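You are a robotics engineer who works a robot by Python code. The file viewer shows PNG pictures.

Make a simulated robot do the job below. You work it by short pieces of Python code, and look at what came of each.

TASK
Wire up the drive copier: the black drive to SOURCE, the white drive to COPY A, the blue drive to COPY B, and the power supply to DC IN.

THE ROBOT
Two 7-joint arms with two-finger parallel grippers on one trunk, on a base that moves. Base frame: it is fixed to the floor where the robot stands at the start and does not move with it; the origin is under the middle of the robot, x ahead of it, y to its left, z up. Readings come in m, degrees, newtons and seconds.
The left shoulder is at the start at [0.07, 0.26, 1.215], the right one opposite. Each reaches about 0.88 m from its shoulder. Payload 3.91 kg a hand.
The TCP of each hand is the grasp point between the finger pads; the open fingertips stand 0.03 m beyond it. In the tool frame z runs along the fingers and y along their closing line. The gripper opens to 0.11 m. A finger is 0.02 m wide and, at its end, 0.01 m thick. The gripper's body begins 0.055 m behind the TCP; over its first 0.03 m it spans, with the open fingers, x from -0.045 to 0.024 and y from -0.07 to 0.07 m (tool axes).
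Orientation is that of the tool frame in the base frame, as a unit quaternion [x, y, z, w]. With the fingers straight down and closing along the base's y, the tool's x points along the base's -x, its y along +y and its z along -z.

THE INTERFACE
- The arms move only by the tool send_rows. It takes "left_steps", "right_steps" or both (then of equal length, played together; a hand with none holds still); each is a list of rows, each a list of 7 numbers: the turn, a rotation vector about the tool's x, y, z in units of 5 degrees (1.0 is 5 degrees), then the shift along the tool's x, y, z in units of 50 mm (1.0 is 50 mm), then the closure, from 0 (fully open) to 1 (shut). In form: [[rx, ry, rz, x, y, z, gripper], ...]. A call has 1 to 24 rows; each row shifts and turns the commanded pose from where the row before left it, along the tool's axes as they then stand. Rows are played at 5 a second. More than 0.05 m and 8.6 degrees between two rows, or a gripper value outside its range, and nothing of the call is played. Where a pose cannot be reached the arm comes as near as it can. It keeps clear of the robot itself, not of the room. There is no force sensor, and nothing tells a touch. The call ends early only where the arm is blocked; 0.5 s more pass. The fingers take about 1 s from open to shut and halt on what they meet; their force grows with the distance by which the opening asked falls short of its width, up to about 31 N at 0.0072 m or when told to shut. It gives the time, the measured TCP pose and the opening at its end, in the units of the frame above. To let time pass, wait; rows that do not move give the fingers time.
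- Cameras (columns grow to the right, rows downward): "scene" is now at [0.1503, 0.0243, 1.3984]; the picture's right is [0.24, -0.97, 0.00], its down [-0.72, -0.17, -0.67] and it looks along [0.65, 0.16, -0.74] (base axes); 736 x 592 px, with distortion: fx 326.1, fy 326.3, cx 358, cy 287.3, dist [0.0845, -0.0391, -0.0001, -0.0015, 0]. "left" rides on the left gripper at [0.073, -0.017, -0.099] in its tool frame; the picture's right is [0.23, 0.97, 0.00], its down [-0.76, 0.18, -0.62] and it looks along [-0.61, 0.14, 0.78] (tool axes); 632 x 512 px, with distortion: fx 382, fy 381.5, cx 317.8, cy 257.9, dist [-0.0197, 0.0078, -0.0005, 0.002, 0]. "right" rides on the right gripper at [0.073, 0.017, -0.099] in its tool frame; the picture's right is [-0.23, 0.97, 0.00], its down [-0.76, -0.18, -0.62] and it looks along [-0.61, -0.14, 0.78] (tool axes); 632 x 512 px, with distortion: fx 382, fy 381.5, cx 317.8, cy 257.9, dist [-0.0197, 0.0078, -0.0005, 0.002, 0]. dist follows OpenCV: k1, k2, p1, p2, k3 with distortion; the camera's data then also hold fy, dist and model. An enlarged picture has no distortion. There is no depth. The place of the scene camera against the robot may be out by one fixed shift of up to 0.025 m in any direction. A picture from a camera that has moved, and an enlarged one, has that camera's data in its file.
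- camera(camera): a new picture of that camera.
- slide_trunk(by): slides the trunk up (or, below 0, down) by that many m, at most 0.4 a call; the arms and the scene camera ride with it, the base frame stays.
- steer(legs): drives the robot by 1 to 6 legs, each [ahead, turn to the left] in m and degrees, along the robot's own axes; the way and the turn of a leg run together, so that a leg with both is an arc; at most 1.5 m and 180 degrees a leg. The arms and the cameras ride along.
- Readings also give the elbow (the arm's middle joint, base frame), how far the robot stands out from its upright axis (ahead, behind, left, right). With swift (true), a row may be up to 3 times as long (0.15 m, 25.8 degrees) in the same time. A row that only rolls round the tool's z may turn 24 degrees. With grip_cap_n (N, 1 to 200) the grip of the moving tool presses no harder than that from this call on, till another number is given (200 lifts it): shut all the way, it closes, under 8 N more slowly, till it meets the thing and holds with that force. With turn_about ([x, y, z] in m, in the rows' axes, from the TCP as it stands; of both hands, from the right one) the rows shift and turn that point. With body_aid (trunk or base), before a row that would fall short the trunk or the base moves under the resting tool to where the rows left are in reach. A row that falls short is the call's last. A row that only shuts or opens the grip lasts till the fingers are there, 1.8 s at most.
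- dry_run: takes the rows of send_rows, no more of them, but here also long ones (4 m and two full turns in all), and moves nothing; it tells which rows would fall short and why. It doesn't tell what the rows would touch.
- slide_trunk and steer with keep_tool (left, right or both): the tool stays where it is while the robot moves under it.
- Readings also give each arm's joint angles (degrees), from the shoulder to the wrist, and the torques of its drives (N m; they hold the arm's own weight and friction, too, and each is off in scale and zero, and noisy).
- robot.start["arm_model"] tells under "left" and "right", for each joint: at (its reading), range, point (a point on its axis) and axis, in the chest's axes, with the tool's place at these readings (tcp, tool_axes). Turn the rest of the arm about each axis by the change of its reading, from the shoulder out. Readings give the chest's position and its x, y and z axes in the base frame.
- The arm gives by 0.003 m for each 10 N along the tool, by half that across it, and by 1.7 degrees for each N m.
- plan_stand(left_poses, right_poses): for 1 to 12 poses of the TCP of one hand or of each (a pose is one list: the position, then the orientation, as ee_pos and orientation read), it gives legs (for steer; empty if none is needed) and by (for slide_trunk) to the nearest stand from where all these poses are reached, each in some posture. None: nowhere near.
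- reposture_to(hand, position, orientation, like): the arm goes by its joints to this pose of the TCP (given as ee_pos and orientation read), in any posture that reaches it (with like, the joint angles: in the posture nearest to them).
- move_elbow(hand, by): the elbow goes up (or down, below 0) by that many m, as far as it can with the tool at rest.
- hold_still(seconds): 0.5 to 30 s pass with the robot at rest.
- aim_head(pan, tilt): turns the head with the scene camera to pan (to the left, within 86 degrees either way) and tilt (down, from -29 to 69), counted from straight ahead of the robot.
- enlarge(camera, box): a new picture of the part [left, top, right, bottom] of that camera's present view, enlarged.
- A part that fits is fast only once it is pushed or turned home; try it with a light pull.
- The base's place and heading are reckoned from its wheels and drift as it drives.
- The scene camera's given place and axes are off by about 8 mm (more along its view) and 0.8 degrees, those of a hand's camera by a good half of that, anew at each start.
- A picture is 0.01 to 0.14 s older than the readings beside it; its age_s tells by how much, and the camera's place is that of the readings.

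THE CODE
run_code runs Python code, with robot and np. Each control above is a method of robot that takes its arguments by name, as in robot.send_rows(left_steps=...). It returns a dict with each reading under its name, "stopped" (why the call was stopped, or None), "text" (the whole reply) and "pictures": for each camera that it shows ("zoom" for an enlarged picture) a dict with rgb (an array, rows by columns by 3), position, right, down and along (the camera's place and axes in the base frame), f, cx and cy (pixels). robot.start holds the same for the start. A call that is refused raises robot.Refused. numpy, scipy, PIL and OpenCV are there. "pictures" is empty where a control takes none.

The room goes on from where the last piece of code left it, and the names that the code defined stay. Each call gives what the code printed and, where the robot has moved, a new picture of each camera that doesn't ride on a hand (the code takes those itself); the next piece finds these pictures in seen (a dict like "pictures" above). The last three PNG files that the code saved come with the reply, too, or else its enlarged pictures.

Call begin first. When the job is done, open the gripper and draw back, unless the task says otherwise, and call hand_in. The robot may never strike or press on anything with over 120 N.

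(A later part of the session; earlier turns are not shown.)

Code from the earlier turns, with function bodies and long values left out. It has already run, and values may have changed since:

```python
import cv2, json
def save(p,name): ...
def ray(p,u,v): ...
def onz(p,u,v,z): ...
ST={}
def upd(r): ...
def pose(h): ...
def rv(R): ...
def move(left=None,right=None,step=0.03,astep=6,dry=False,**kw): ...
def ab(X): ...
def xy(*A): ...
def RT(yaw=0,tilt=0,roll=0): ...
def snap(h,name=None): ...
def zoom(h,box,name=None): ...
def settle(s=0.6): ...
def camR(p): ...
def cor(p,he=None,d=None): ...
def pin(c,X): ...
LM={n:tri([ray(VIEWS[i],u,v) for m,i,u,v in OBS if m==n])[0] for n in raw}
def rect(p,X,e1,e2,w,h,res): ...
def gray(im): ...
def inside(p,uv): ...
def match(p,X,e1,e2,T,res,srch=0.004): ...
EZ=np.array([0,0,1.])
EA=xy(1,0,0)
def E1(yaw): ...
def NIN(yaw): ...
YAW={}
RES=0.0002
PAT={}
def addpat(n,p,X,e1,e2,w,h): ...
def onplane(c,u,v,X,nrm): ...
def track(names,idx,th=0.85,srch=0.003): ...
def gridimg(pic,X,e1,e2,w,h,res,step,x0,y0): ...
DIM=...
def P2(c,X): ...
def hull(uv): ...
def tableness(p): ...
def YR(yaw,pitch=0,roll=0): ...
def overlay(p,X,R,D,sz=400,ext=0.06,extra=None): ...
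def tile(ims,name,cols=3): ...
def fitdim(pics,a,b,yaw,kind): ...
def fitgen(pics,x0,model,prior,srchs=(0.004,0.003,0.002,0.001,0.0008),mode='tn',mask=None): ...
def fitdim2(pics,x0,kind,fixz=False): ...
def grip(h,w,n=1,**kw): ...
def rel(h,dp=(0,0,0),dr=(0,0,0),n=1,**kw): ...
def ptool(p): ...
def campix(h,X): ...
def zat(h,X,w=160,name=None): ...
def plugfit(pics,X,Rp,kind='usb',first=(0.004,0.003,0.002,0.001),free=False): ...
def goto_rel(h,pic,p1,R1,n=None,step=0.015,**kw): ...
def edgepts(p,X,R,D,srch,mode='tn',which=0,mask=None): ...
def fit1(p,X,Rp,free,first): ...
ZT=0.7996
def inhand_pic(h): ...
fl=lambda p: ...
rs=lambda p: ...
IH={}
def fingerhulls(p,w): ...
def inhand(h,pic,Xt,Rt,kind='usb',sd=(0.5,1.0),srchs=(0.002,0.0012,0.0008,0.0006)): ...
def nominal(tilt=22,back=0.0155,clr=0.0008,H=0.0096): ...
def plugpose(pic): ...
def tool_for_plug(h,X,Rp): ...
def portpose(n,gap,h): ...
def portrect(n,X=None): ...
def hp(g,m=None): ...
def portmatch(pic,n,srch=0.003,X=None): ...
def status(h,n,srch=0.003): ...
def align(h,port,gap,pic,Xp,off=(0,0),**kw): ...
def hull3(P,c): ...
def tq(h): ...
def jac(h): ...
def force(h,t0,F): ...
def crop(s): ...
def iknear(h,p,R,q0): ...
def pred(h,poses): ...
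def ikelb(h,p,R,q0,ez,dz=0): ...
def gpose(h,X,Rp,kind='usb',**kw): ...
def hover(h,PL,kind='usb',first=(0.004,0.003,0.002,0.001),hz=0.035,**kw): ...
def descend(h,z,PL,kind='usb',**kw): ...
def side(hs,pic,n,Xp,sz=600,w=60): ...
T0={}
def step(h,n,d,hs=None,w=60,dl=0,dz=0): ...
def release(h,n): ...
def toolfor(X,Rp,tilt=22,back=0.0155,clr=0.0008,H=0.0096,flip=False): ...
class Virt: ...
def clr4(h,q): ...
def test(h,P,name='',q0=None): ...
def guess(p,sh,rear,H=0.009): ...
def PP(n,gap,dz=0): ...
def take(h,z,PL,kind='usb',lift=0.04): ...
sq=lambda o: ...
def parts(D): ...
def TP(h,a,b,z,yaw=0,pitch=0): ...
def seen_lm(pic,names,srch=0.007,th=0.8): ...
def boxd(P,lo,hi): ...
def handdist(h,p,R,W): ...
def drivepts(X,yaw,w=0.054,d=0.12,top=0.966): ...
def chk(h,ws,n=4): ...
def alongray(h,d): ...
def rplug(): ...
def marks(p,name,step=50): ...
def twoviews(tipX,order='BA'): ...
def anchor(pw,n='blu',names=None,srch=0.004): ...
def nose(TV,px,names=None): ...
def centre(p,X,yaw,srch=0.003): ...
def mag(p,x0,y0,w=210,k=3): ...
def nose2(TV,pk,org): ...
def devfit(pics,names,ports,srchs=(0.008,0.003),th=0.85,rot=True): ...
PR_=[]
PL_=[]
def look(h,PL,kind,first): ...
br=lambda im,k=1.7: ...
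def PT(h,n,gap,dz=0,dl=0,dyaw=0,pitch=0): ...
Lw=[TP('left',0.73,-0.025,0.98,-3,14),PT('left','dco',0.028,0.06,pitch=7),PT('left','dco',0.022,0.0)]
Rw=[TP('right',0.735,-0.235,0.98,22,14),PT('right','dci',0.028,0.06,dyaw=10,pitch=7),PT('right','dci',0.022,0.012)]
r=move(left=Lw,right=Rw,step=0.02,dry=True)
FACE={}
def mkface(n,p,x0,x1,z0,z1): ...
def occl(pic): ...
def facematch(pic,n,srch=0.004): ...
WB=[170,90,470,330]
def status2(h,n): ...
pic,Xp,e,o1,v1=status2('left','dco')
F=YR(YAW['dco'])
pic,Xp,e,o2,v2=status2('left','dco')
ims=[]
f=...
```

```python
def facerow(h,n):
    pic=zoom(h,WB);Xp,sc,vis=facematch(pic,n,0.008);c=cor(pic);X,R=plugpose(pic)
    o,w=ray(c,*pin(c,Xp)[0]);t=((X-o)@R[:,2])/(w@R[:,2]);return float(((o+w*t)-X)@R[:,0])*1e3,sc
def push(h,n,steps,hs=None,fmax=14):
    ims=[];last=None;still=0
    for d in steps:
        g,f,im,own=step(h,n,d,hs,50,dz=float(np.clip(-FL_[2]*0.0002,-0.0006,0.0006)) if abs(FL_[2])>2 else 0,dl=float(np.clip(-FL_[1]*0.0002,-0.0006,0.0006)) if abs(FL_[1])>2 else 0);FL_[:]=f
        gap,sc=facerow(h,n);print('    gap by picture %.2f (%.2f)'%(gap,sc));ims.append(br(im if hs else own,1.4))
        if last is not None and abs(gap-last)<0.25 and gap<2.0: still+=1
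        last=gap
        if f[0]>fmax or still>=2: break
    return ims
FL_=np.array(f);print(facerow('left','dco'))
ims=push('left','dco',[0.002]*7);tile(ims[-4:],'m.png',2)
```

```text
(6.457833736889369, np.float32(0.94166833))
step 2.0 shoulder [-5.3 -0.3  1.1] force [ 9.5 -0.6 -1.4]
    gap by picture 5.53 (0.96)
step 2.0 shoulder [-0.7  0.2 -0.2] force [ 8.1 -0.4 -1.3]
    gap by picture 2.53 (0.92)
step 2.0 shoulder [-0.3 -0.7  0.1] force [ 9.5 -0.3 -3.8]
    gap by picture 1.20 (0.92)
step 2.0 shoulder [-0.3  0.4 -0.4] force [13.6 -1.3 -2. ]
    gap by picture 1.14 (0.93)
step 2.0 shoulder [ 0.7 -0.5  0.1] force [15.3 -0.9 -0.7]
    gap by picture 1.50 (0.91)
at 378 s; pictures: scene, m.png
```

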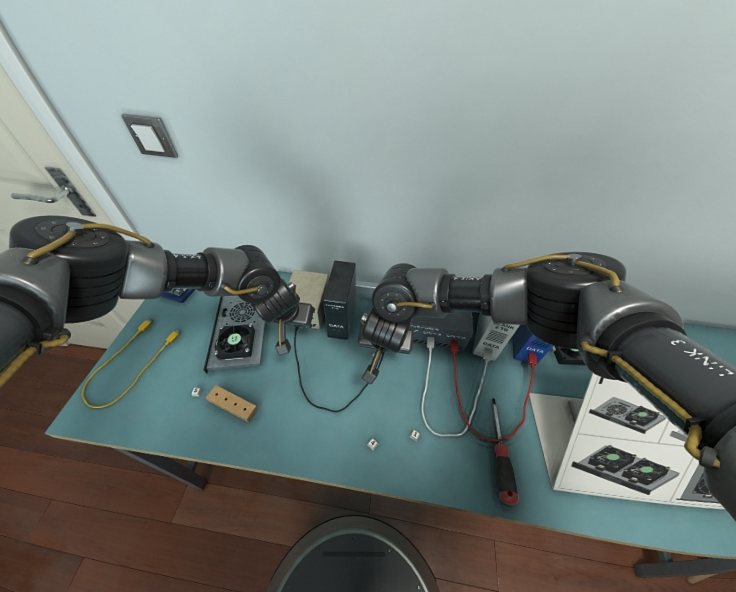

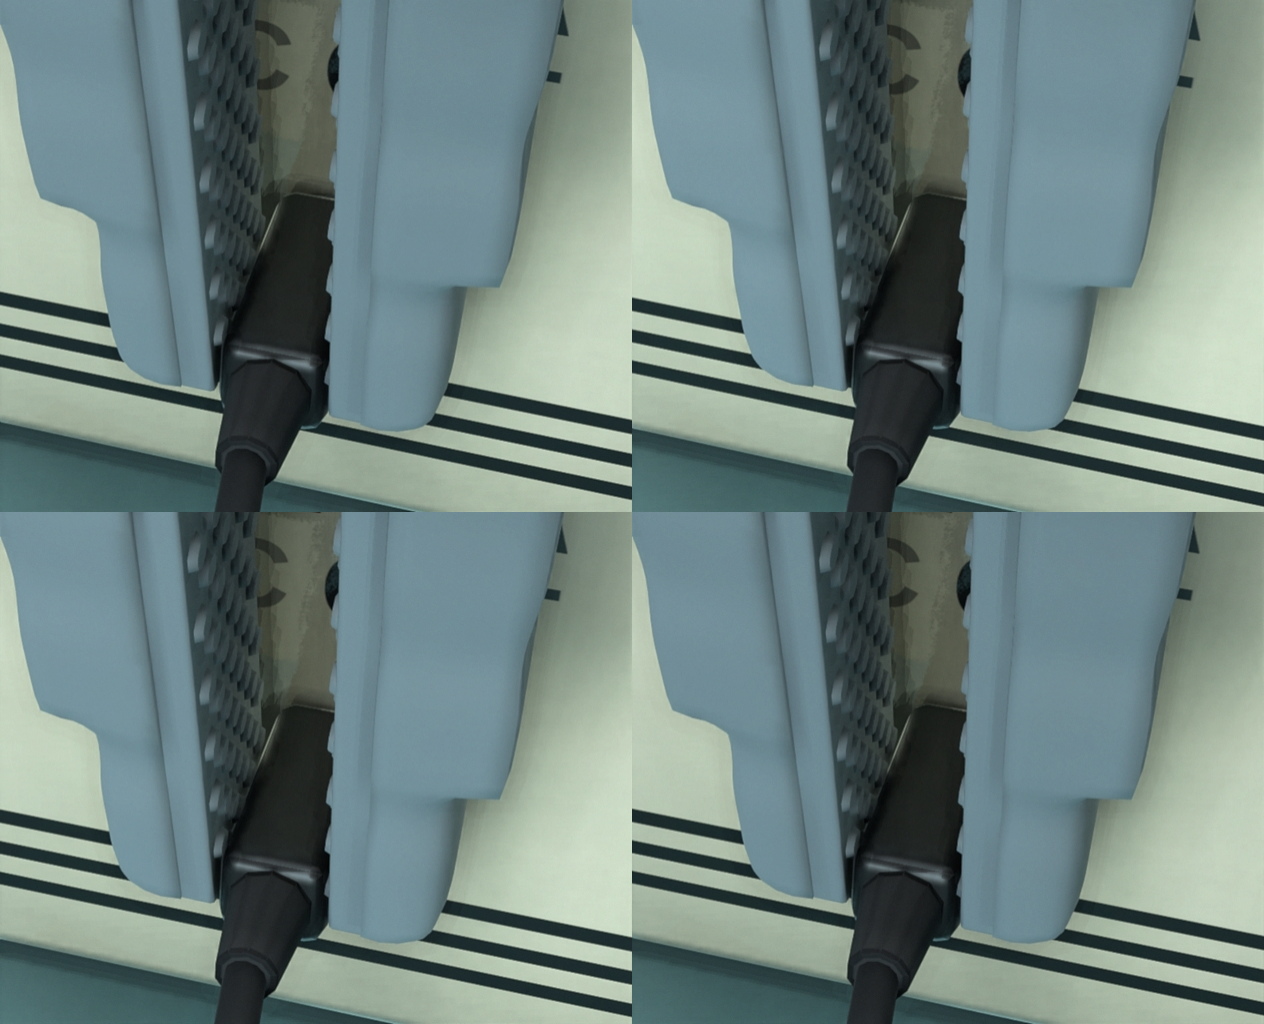

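```python
def pulltest(h,n,f0,hs=None):
    g,f,im,own=step(h,n,-float(np.clip((f0-3)*0.00045,0.001,0.006)))
    for d in (-0.0015,-0.0015,-0.001,-0.001):
        g,f,im,own=step(h,n,d,hs,50)
        if f[0]<-3: break
    print('   gap under pull',facerow(h,n));keep=im if hs else own
    for d in (0.006,-0.003): g,f,im,own=step(h,n,d)
    print('   gap after',facerow(h,n));return keep
k=pulltest('left','dco',15.3);release('left','dco');grip('left',0.09)
move(left=[(xy(0.72,0.0,0.96),RT(-20,20)),(xy(0.74,0.06,0.94),RT(-72,20))]);settle()
s=zat('left',LM['dco']-0.012*EA,100);tile([br(k,1.3),br(crop(s),1.3),crop(snap('left'))],'m.png',2)
```

```text
step -5.5 shoulder [ 0.6 -0.1 -1.2] force [ 4.9 -0.4  2.2]
step -1.5 shoulder [ 0.9  0.3 -0.8] force [ 3.1 -0.9 -0.3]
step -1.5 shoulder [-0.2  1.  -0.4] force [0.2 0.1 1.4]
step -1.0 shoulder [-0.2  1.  -0.4] force [-1.4 -0.2  1.4]
step -1.0 shoulder [-0.2 -1.3 -0.9] force [-3.5 -0.3  1.8]
   gap under pull (1.4839609591073124, np.float32(0.9265084))
step 6.0 shoulder [ 0.2 -0.4 -0.5] force [ 5.6 -0.1  1.4]
step -3.0 shoulder [-0.7  0.5 -0.1] force [ 2.4 -0.8  0.9]
   gap after (1.3542481141562543, np.float32(0.93556476))
left width 0.0278
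left width 0.0901
left at [0.6969 0.2542 0.9387] err mm [-0.5972 -0.1573 -1.3   ] deg 0.43 w 0.0901
at 393 s; pictures: scene, m.png
```

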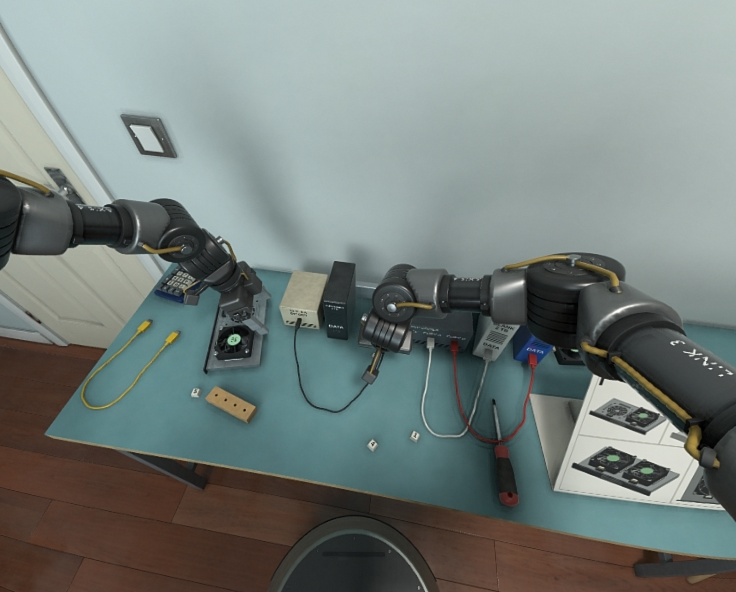

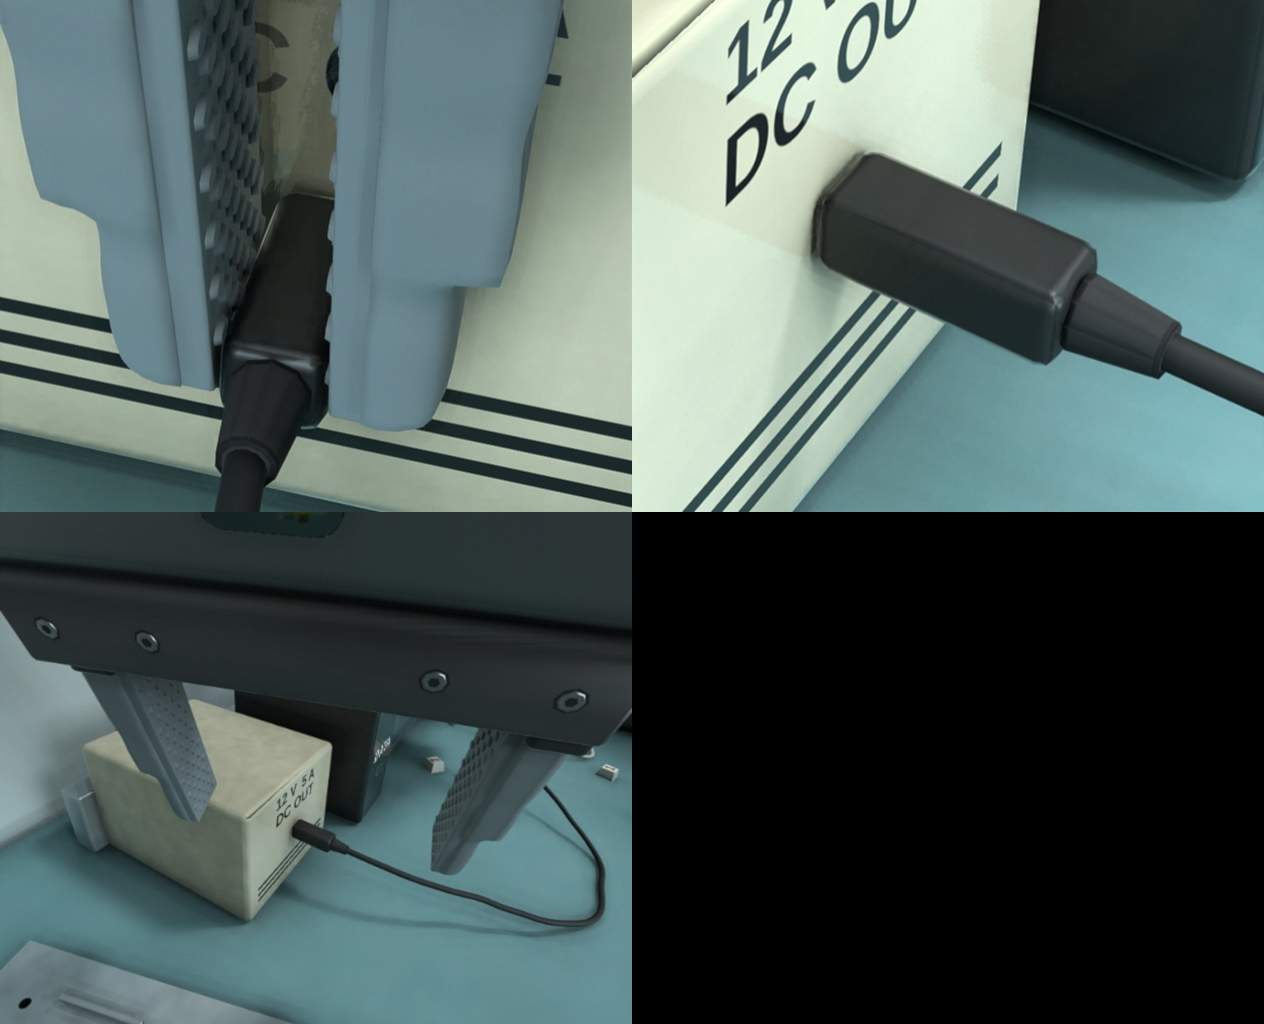

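```python
w=(xy(0.685,-0.07,0.95),RT(-66,33));chk('left',[w]);move(left=[(xy(0.69,0.03,0.96),RT(-70,28)),w])
move(right=PT('right','dci',0.016),step=0.01);settle()
pic,Xp,e,o1,v1=status2('right','dci');align('right','dci',0.005,pic,Xp);settle()
pic,Xp,e,o2,v2=status2('right','dci');o3,s=side('left',pic,'dci',Xp,w=50)
tile([o2,v2,br(o3),br(cv2.resize(crop(s),(740,600))[:,70:670])],'m.png',2)
```

```text
left [ 0.685 -0.07   0.95 ] card ('fing', 489) drives ('fing', 48)
left at [0.6812 0.1122 0.9512] err mm [ 2.2057 -2.2193  1.2   ] deg 0.4 w 0.0901
right at [ 0.7749 -0.0326  0.8715] err mm [-0.8788 -0.1285  0.1235] deg 0.37 w 0.01
dci score 0.96 port seen off [-0.      3.7961  0.8434] tip-port mm [-16.7734  -4.2691  -0.7285] ang [-0.4623 -0.151  -0.1229]
dci score 0.94 port seen off [ 0.     -0.6337  0.0208] tip-port mm [-4.404   3.9029 -0.1337] ang [0.1023 0.044  0.3544]
side shift mm 1.5819208646561478 1.797637346200168
at 398 s; pictures: scene, m.png
```

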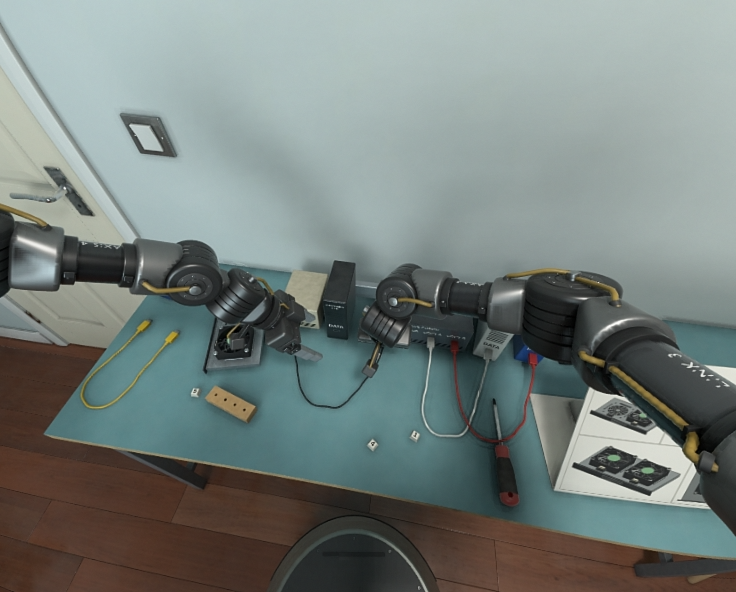

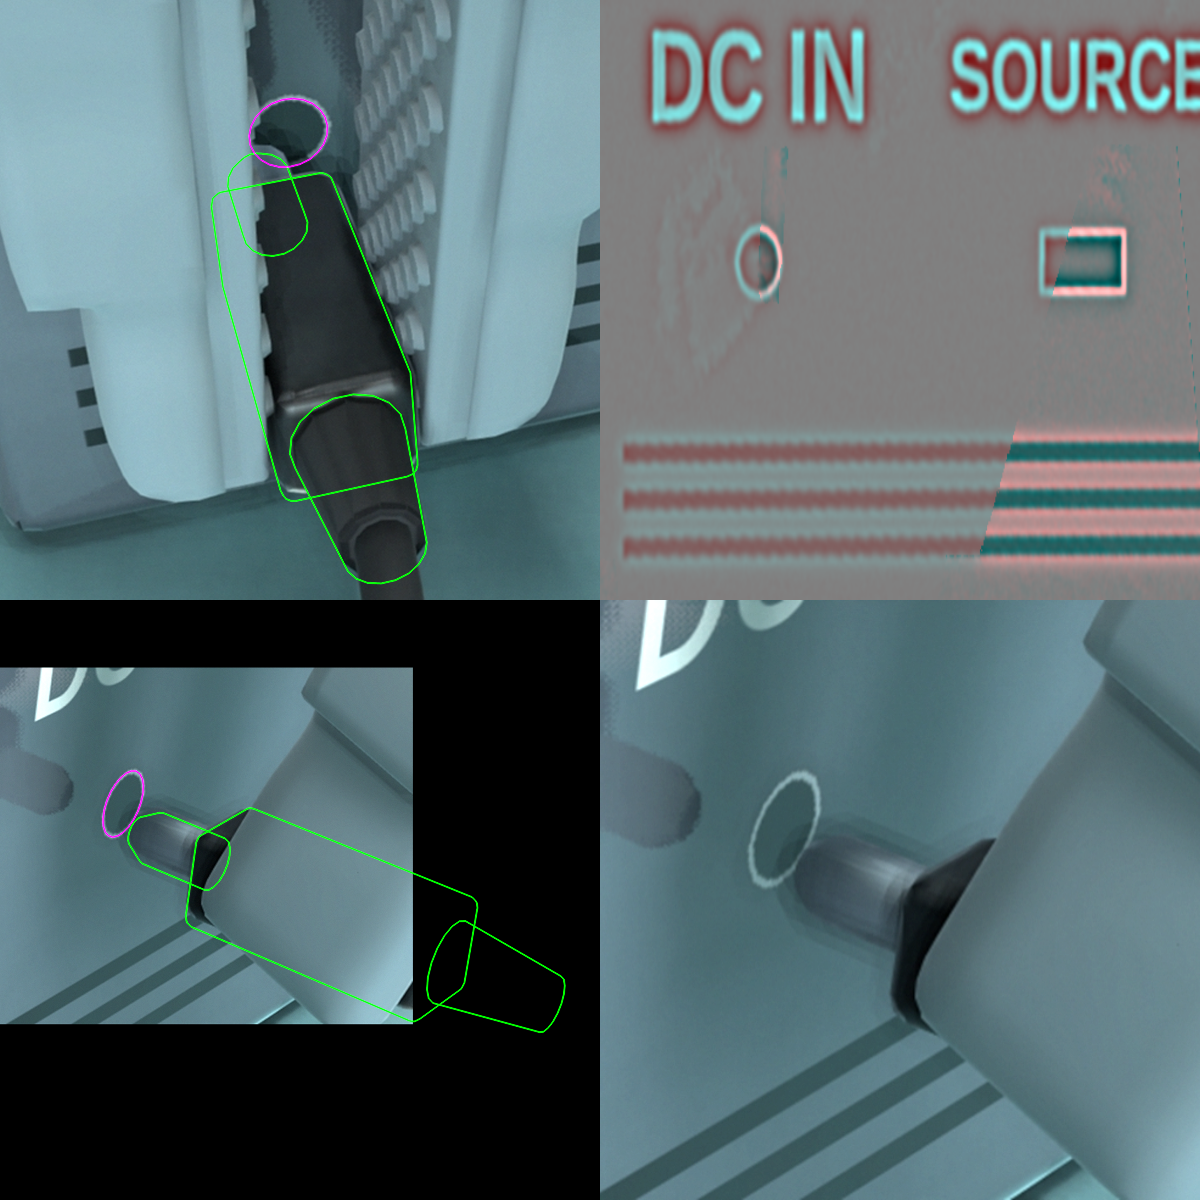

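```python
def facematch(pic,n,srch=0.004):
    off,T=FACE[n];e1=E1(YAW[n]);h,w=T.shape;k=int(srch/RES);X=LM[n]
    im,uv=rect(pic,X+off[0]*e1+off[1]*EZ,e1,-EZ,(w+2*k)*RES,(h+2*k)*RES,RES)
    m=cv2.remap(1-occl(pic),uv[...,0],uv[...,1],cv2.INTER_NEAREST)>0
    G=hp(gray(im),m);Th=hp(T);mf=m.astype(np.float32);me=cv2.erode(mf,np.ones((5,5)))
    def ncc(G,Th,mf): return cv2.matchTemplate(G,Th,cv2.TM_CCORR)/np.sqrt(np.maximum(cv2.matchTemplate(G*G,np.ones_like(Th),cv2.TM_CCORR)*cv2.matchTemplate(mf,Th*Th,cv2.TM_CCORR),1e-3))
    sx=lambda a:cv2.Sobel(cv2.GaussianBlur(a,(0,0),1.2),cv2.CV_32F,1,0)
    M=0.6*ncc(G,Th,mf)+0.4*ncc(sx(G)*me,sx(Th),me);j,i=np.unravel_index(M[1:-1,1:-1].argmax(),(2*k-1,2*k-1));j+=1;i+=1
    di=.5*(M[j,i-1]-M[j,i+1])/(M[j,i-1]-2*M[j,i]+M[j,i+1]);dj=.5*(M[j-1,i]-M[j+1,i])/(M[j-1,i]-2*M[j,i]+M[j+1,i])
    Gs=G[j:j+h,i:i+w];vis=np.clip(np.stack([Gs/Gs.std()*25+128,Th/Th.std()*25+128,Th/Th.std()*25+128],2),0,255).astype(np.uint8)
    return X+(i+di-k)*RES*e1-(j+dj-k)*RES*EZ,M[j,i],vis
F=YR(YAW['dci']);rel('right',F@[0.001,-0.0037,0.0002],n=2);settle()
pic,Xp,e,o2,v2=status2('right','dci');o3,s=side('left',pic,'dci',Xp,w=50)
tile([o2,v2,br(o3),br(cv2.resize(crop(s),(740,600))[:,70:670])],'m.png',2)
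```

```text
dci score 0.90 port seen off [ 0.     -0.9234 -0.5546] tip-port mm [-4.1975  0.4916  0.0397] ang [ 0.028  -0.0291  0.3895]
side shift mm 1.6086412575591393 2.1936017148533717
at 399 s; pictures: scene, m.png
```

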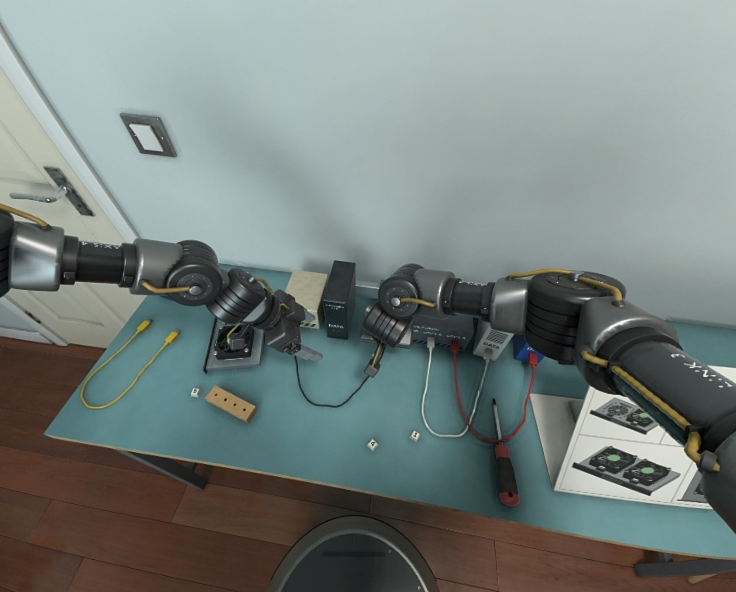

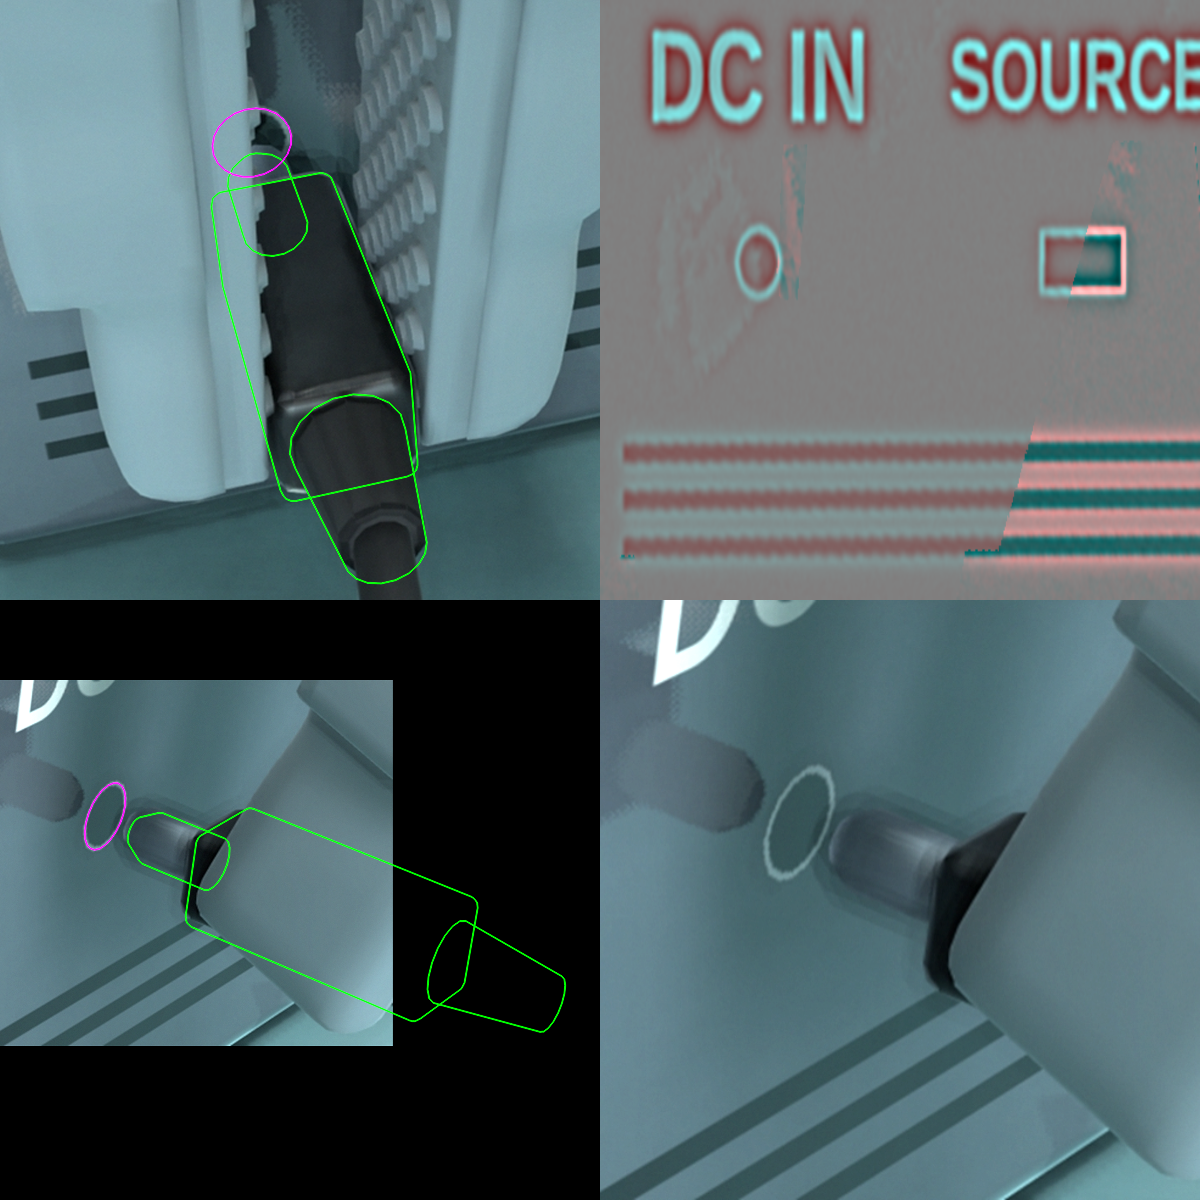

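```python
T0['right']=tq('right');ims=[]
for d,dl in ((0.003,-0.0004),(0.003,0),(0.003,0),(0.002,0)):
    g,f,im,own=step('right','dci',d,'left',50,dl=dl);ims.append(br(im,1.4))
    if f[0]>6 or abs(f[1])>3.5 or abs(f[2])>3.5: break
tile(ims,'m.png',2);FL_[:]=f
```

```text
step 3.0 shoulder [-10.1  -2.   -0.5] force [ 0.1  0.1 -0.4]
step 3.0 shoulder [-9.3 -0.4 -0.6] force [ 2.9  1.1 -0.6]
step 3.0 shoulder [-7.3 -0.  -0.3] force [ 5.6  0.5 -0.7]
step 2.0 shoulder [-5.7 -0.8 -0.7] force [ 7.9  2.  -1. ]
at 404 s; pictures: scene, m.png
```

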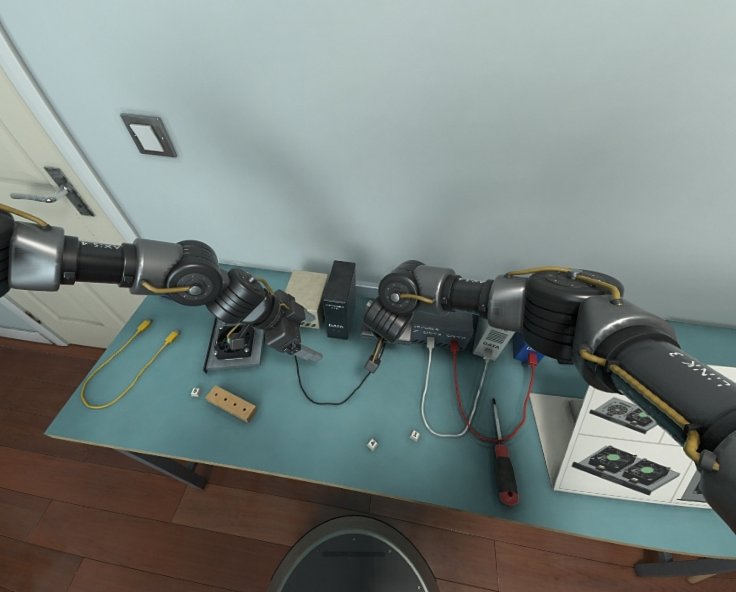

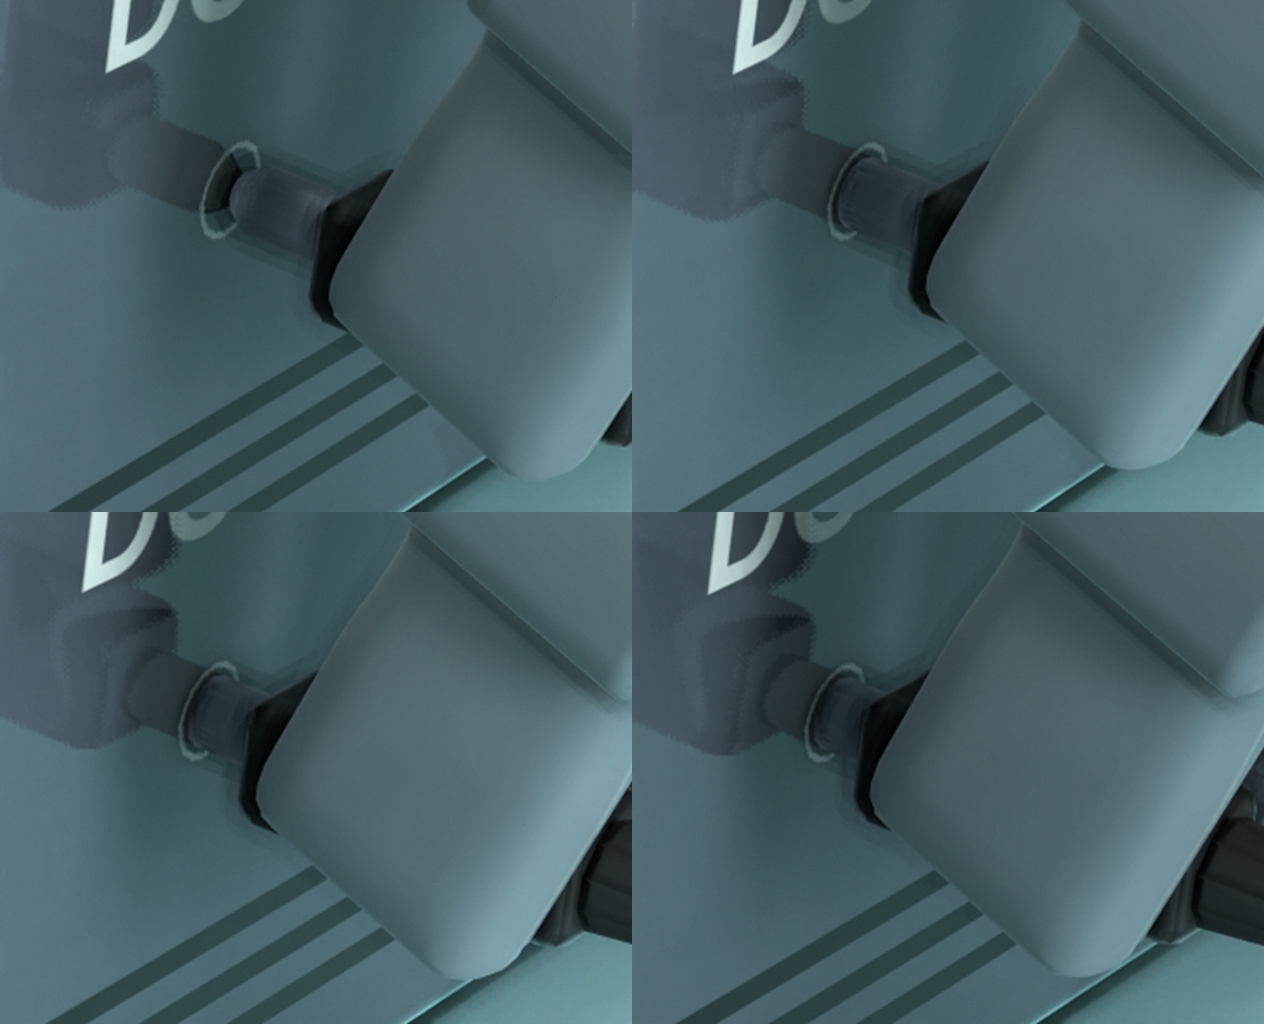

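```python
ims=push('right','dci',[0.002,0.002,0.002,0.0015,0.0015,0.0015,0.0015],'left',fmax=13);tile(ims[-4:],'m.png',2)
```

```text
step 2.0 shoulder [-4.  -1.1 -0.5] force [10.4  1.3 -1.1]
    gap by picture 5.20 (0.90)
step 2.0 shoulder [-2.9  0.5  0.7] force [ 8.2  0.9 -0. ]
    gap by picture 2.50 (0.92)
step 2.0 shoulder [-0.3  1.6 -0.2] force [ 8.7  0.9 -0.6]
    gap by picture 1.18 (0.94)
step 1.5 shoulder [-1.7 -0.3 -0.4] force [11.6  1.5 -1.8]
    gap by picture 0.75 (0.88)
step 1.5 shoulder [-0.   0.8 -1.1] force [13.8  1.5 -2.6]
    gap by picture 0.86 (0.94)
at 410 s; pictures: scene, m.png
```

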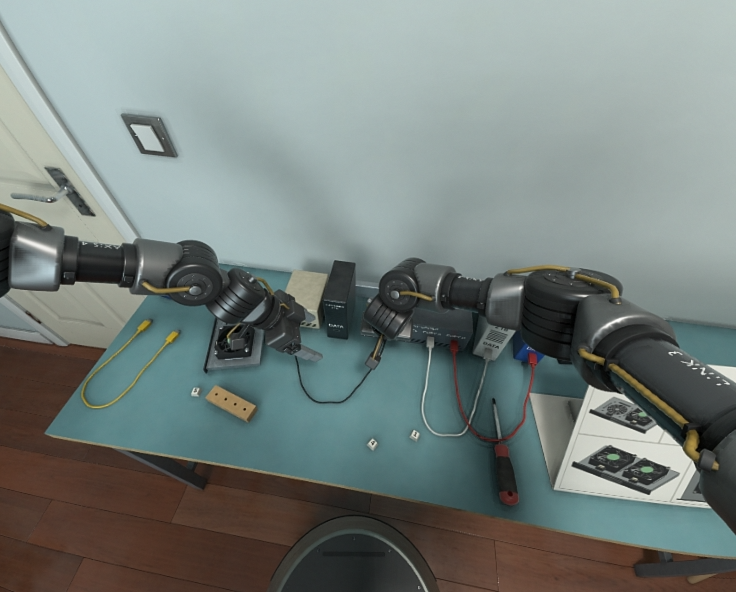

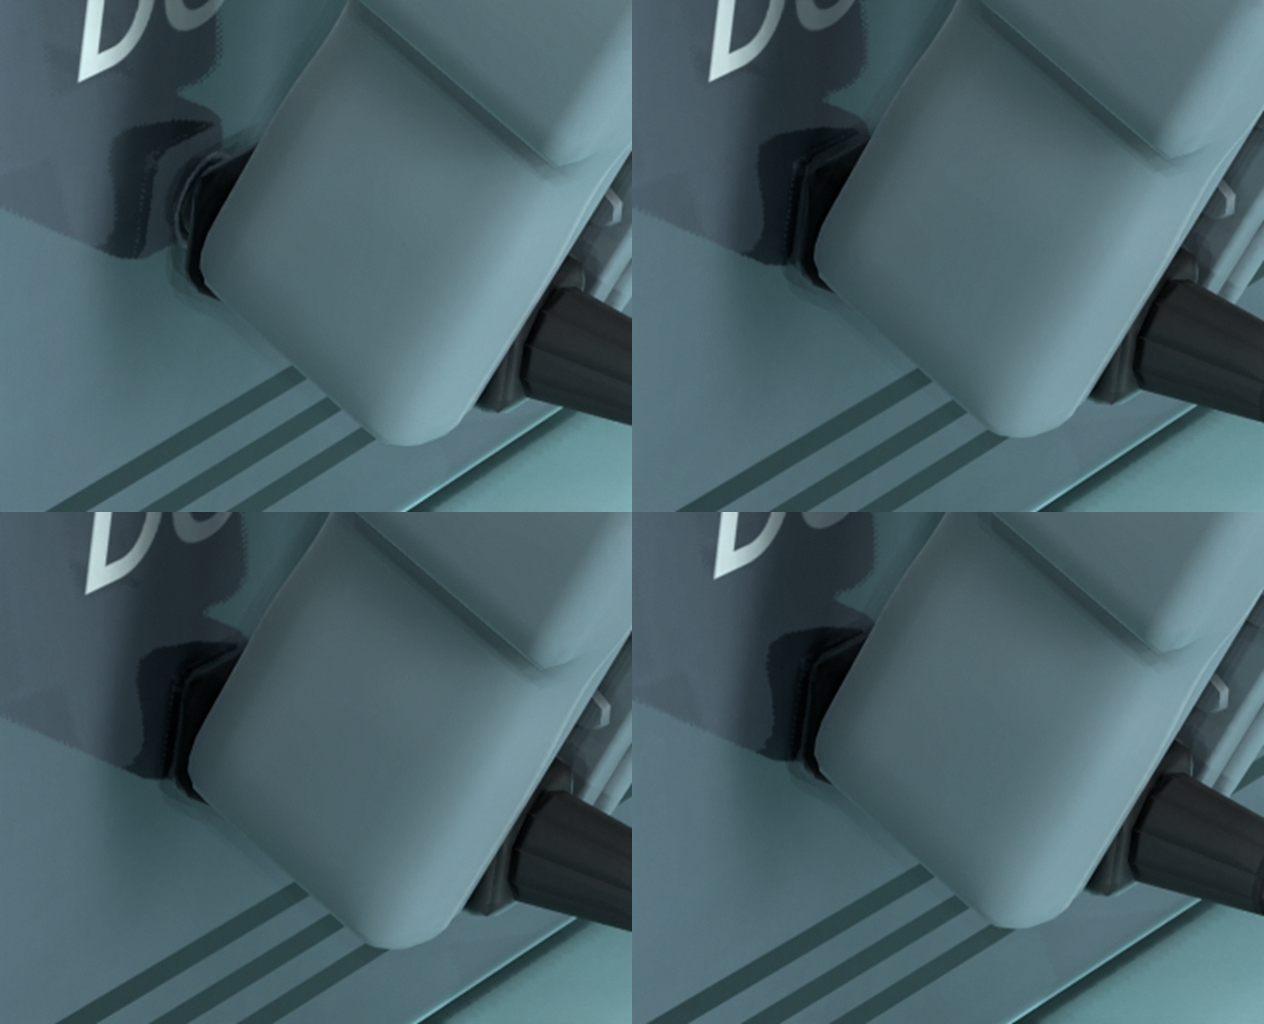

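```python
k=pulltest('right','dci',13.8,'left');release('right','dci')
s=zat('left',LM['dci']-0.012*EA,70);tile([br(k,1.4),br(crop(s),1.4)],'m.png',2)
move(left=[(xy(0.68,0.0,1.0),RT(-45,15)),(xy(0.66,-0.02,1.06),RT(-12,0))],right=[(xy(0.72,-0.27,0.98),RT(15,8)),(xy(0.70,-0.29,1.06),RT(25,0))])
upd(robot.aim_head(pan=75,tilt=50));SL=robot.camera(camera='scene')['pictures']['scene'];save(SL,'l.png')
upd(robot.aim_head(pan=20,tilt=55));print(ST['stands out'])
```

```text
step -4.9 shoulder [ 0.9  0.4 -0. ] force [ 4.  -0.6 -0.4]
step -1.5 shoulder [ 0.2  0.3 -1. ] force [-0.7 -2.5 -0.1]
step -1.5 shoulder [ 1.3  0.1 -0.3] force [-2.9 -3.3  0.8]
step -1.0 shoulder [ 1.1 -0.  -0.6] force [-4.3 -2.  -1. ]
   gap under pull (0.8722453032923123, np.float32(0.8797887))
step 6.0 shoulder [0.5 0.4 1.2] force [ 4.6 -1.6  0.1]
step -3.0 shoulder [-0.  -1.2 -1.4] force [ 1.8 -2.1 -0.6]
   gap after (0.9009734374731705, np.float32(0.94122314))
right width 0.0279
left at [0.6402 0.1563 1.0616] err mm [-1.4141  0.3149  1.6   ] deg 0.51 w 0.0901
right at [ 0.7519 -0.0937  1.0589] err mm [ 0.0219 -0.0016 -1.1   ] deg 0.37 w 0.0279
[0.55, 0.284, 0.44, 0.395]
at 427 s; pictures: scene, m.png, l.png
```

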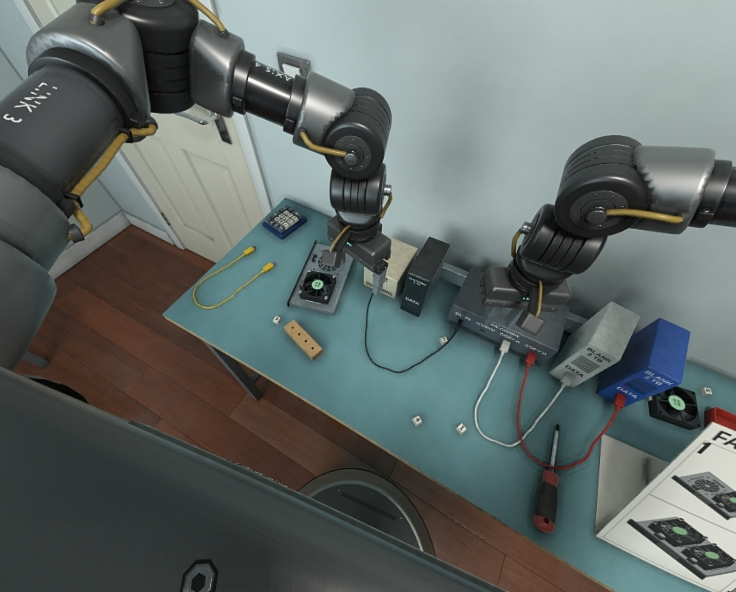

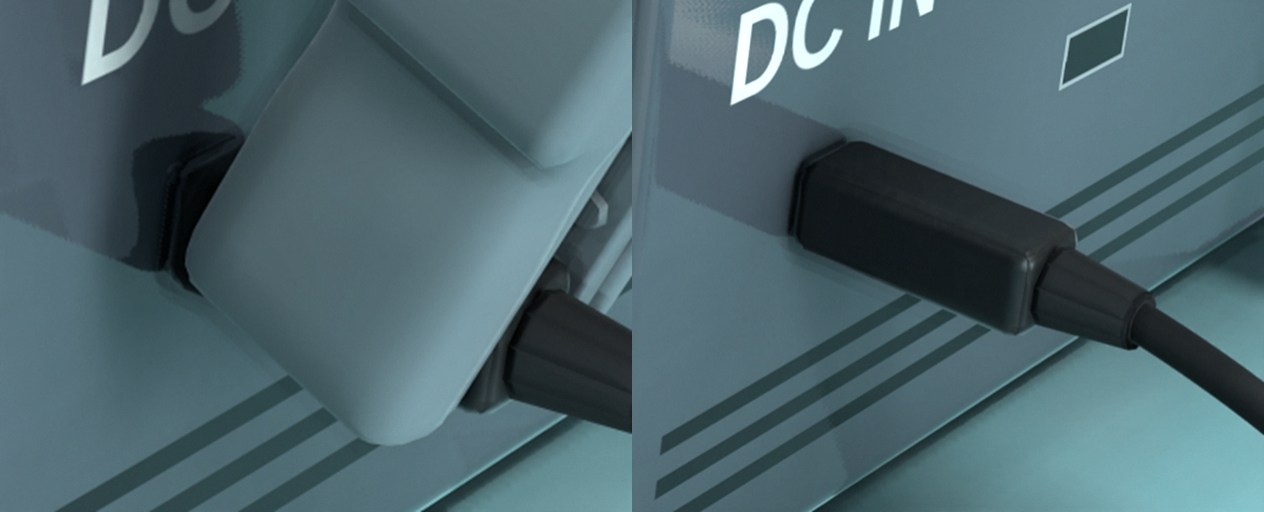

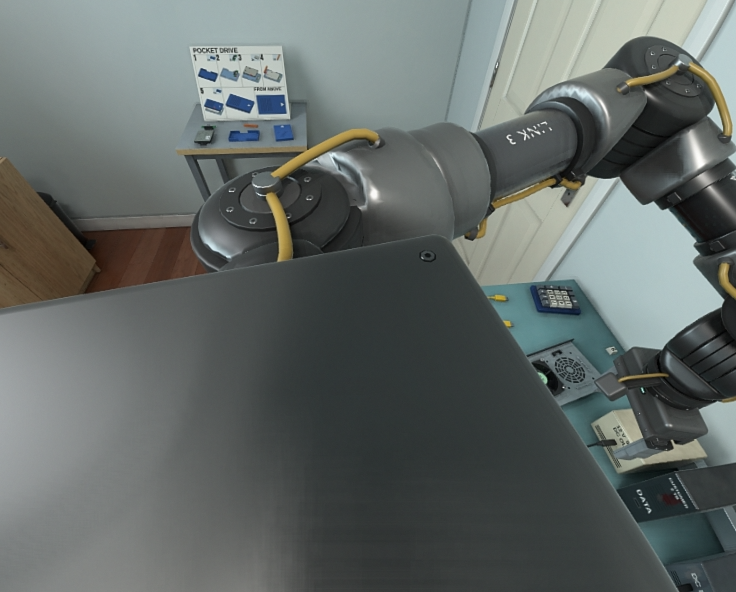

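```python
S5=seen['scene'];S5['hand']='scene';c=cor(S5)
print('leg foot',ab(onz(c,258,399,0.0)),'table corner',ab(onz(c,164,315,ZT)),'other table leg',ab(onz(c,48,365,0)))
zy=zoom('scene',[180,230,300,326],'m.png')
```

```text
leg foot [0.4736 0.4059 0.    ] table corner [0.4389 0.4386 0.7996] other table leg [0.1029 1.3688 0.    ]
at 427 s; pictures: m.png
```

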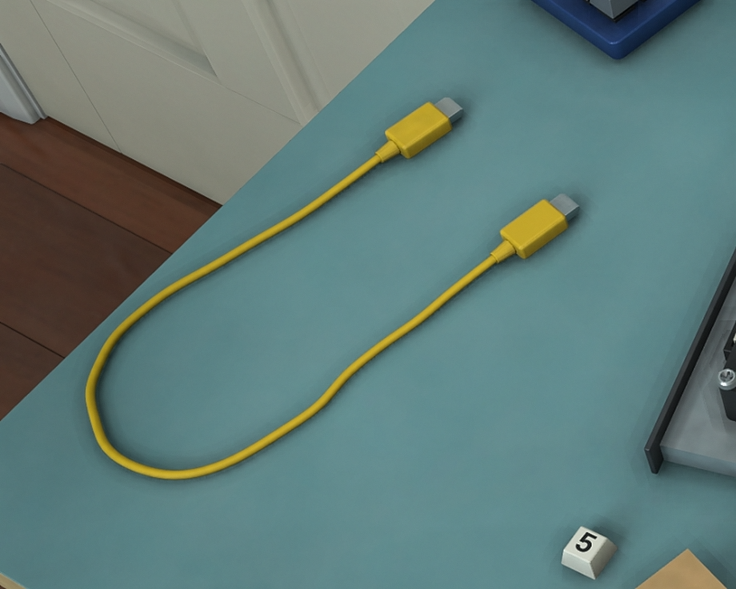

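```python
Y1=guess(zy,(439,111),(397,140));Y2=guess(zy,(555,209),(512,240))
for a,b,hd in ((0.15,0.30,0),(0.15,0.36,0),(0.15,0.22,8),(0.15,0.36,-6)):
    with Virt(a,b,hd,1.385):
        print(a,b,hd);test('left',toolfor(*Y1),'y1');test('right',toolfor(*Y2),'y2')
        test('right',toolfor(xy(0.69,0.22,0.875),YR(0,6)),'side')
        test('left',toolfor(xy(0.68,0.395,1.05),YR(hd-18,16)),'hi');test('right',toolfor(xy(0.68,0.20,1.05),YR(hd+18,16)),'hi')
```

```text
guess [0.7292 0.3939 0.8041] -11.310588288901348
guess [0.7102 0.3052 0.8041] -12.114184009447527
0.15 0.3 0
   y1 left [ 43.  16. -71.  72. -45. -51.  99.] err 0.01 m 39 elb [0.48 0.64 1.12] [1.239 1.061 1.002 1.   ]
   y2 right [ 40.  -2. -67.  59. -42. -68. 116.] err 0.00 m 21 elb [0.47 0.08 1.11] [0.701 0.701 0.848 0.912]
   side right [ 64.  12. -94.  84. -70. -39. 157.] err 0.00 m 14 elb [ 0.56 -0.01  1.22] [0.609 0.609 0.794 0.809]
   hi left [ 100.   14. -114.  103.  -65.   -1.  160.] err 0.00 m 12 elb [0.59 0.62 1.44] [1.257 1.037 1.016 0.988]
   hi right [ 100.   14. -114.  103.  -65.   -1.  160.] err 0.00 m 12 elb [ 0.59 -0.03  1.44] [0.679 0.679 0.804 0.782]
0.15 0.36 0
   y1 left [ 39.   8. -64.  67. -41. -57.  90.] err 0.00 m 31 elb [0.47 0.64 1.1 ] [1.247 1.068 1.002 1.   ]
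   y2 right [ 30.   5. -54.  71. -27. -75.  90.] err 0.00 m 28 elb [0.43 0.09 1.07] [0.719 0.719 0.845 0.912]
   side right [ 64.  21. -95.  90. -68. -39. 153.] err 0.00 m 16 elb [ 0.55 -0.01  1.22] [0.615 0.615 0.791 0.809]
   hi left [  99.    5. -112.   96.  -66.    1.  163.] err 0.00 m 9 elb [0.6  0.63 1.43] [1.269 1.037 1.016 0.988]
   hi right [ 101.   23. -115.  107.  -65.   -2.  155.] err 0.00 m 17 elb [ 0.58 -0.02  1.44] [0.684 0.684 0.804 0.782]
0.15 0.22 8
   y1 left [ 48.  16. -77.  68. -44. -41.  94.] err 0.00 m 39 elb [0.45 0.6  1.14] [1.203 1.055 1.002 1.   ]
   y2 right [ 34.  -6. -58.  58. -18. -76.  93.] err 0.00 m 17 elb [0.47 0.07 1.08] [0.683 0.683 0.844 0.912]
   side right [ 64.   9. -95.  83. -73. -40. 168.] err 0.00 m 4 elb [ 0.6  -0.01  1.22] [0.601 0.601 0.803 0.809]
   hi left [  99.   14. -113.   98.  -65.    1.  156.] err 0.00 m 16 elb [0.54 0.6  1.43] [1.22  1.031 1.011 0.985]
   hi right [ 100.   14. -114.  104.  -65.   -1.  162.] err 0.00 m 10 elb [ 0.63 -0.04  1.44] [0.667 0.667 0.799 0.779]
0.15 0.36 -6
   y1 left [ 38.  15. -63.  74. -45. -58.  98.] err 0.00 m 38 elb [0.49 0.65 1.1 ] [1.255 1.066 1.002 1.   ]
   y2 right [ 34.  -1. -59.  64. -28. -71.  90.] err 0.00 m 22 elb [0.42 0.1  1.08] [0.732 0.732 0.847 0.912]
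   side right [ 64.  14. -93.  83. -68. -38. 146.] err 0.00 m 16 elb [ 0.52 -0.    1.22] [0.625 0.625 0.787 0.809]
   hi left [ 100.   13. -114.  104.  -65.   -1.  162.] err 0.00 m 10 elb [0.62 0.63 1.44] [1.273 1.041 1.019 0.99 ]
   hi right [ 100.   15. -114.  100.  -65.    0.  157.] err 0.00 m 15 elb [ 0.55 -0.01  1.43] [0.695 0.695 0.807 0.784]
at 427 s; pictures: none, as the robot has not moved
```

```python
SB=ab(ST['chest position']);hd=ST['robot x, y, heading'][2]-15.4;print(SB,hd)
def drive(a,b,hd1,back=False):
    c=ab(ST['chest position']);h0=ST['robot x, y, heading'][2]-15.4;d=np.array([a,b])-c[:2];ang=np.degrees(np.arctan2(d[1],d[0]));L=float(np.linalg.norm(d))
    if back: ang+=180;L=-L
    w=lambda x:float((x+180)%360-180)
    r=upd(robot.steer(legs=[[0,w(ang-h0)],[L,0],[0,w(hd1-ang)]]));print(ST['robot x, y, heading'],ab(ST['chest position']),r['stopped'])
drive(0.135,0.33,-2);upd(robot.aim_head(pan=0,tilt=50));print(ab(pose('left')[0]),ab(pose('right')[0]))
```

```text
[ 0.1947 -0.2681  1.4003] 10.4
[0.024, 0.3417, 14.2] [0.1139 0.3243 1.4004] None
[0.618  0.4745 1.0602] [0.6054 0.2018 1.061 ]
at 440 s; pictures: scene
```

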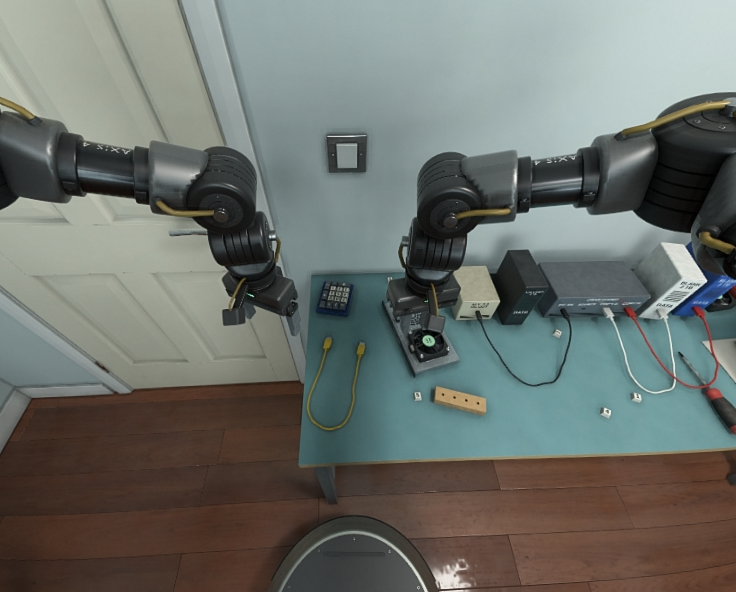

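```python
zy=zoom('scene',[295,315,395,395],'m.png');c=cor(zy)
for Y in (Y1,Y2): print(pin(c,Y[0]+0.0045*EZ),pin(c,Y[0]+0.0045*EZ-0.027*Y[1][:,0]))
```

```text
[[228.8531 141.5157]] [[210.555 204.9  ]]
[[471.6263 184.3892]] [[456.8837 249.2608]]
at 440 s; pictures: m.png
```

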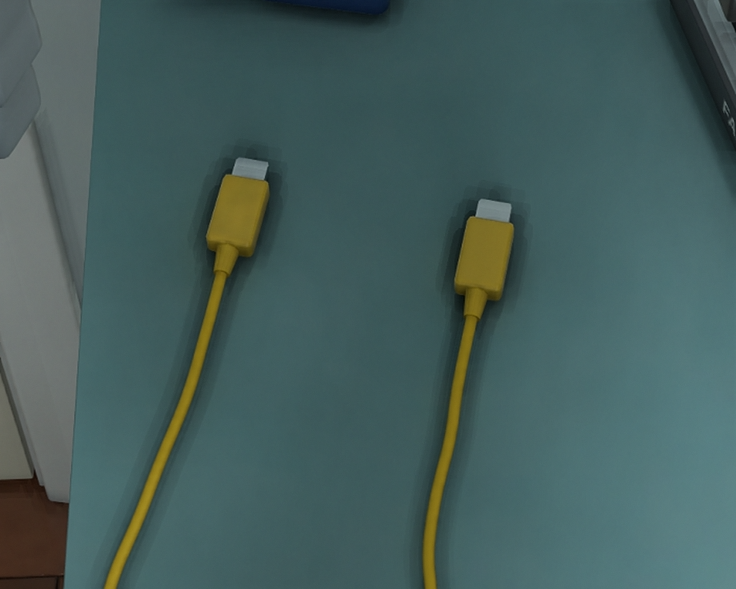

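```python
Y1=guess(zy,(247,177),(229,241));Y2=guess(zy,(491,219),(477,284))
grip('right',0.04);grip('left',0.04)
p,R=gpose('right',*Y2)
lw=[(xy(0.64,0.50,1.04),RT(-16,0)),(xy(0.66,0.52,0.97),RT(-16,8))];rw=[(xy(0.68,0.24,0.97),RT(10,8)),(p+0.06*EZ,RT(-8,19))]
r=move(left=lw,right=rw,dry=True)
if 'every row is in reach' in r['text']:
    move(left=lw,right=rw);print(ST['right_joint angles'])
    z,Y2,o=hover('right',Y2,first=(0.008,0.006,0.005,0.004,0.003,0.002,0.001));tile([o],'m.png',1)
```

```text
guess [0.7141 0.3866 0.8041] -11.372121643553395
guess [0.6959 0.2985 0.8041] -11.939051112327066
right width 0.0399
left width 0.0405
every row is in reach
left at [0.4988 0.6759 0.9697] err mm [ 0.5862 -0.6966 -0.3   ] deg 0.28 w 0.0405
right at [0.5662 0.4693 0.8914] err mm [ 1.1867  0.037  -0.2616] deg 0.18 w 0.0399
[66.8, -3.0, -104.5, 62.5, -61.1, -32.8, 159.7]
right at [0.5631 0.4678 0.8677] err mm [-1.9133 -1.463   1.0384] deg 0.4 w 0.0399
[62.9, -3.6, -102.0, 60.0, -59.8, -39.6, 160.0] [0.73  0.73  0.901]
n [45] med|r| mm 0.205
n [57] med|r| mm 0.095
plug [694.6878 298.0682 -11.1859   0.0001   0.       0.    ]
at 446 s; pictures: scene, m.png
```

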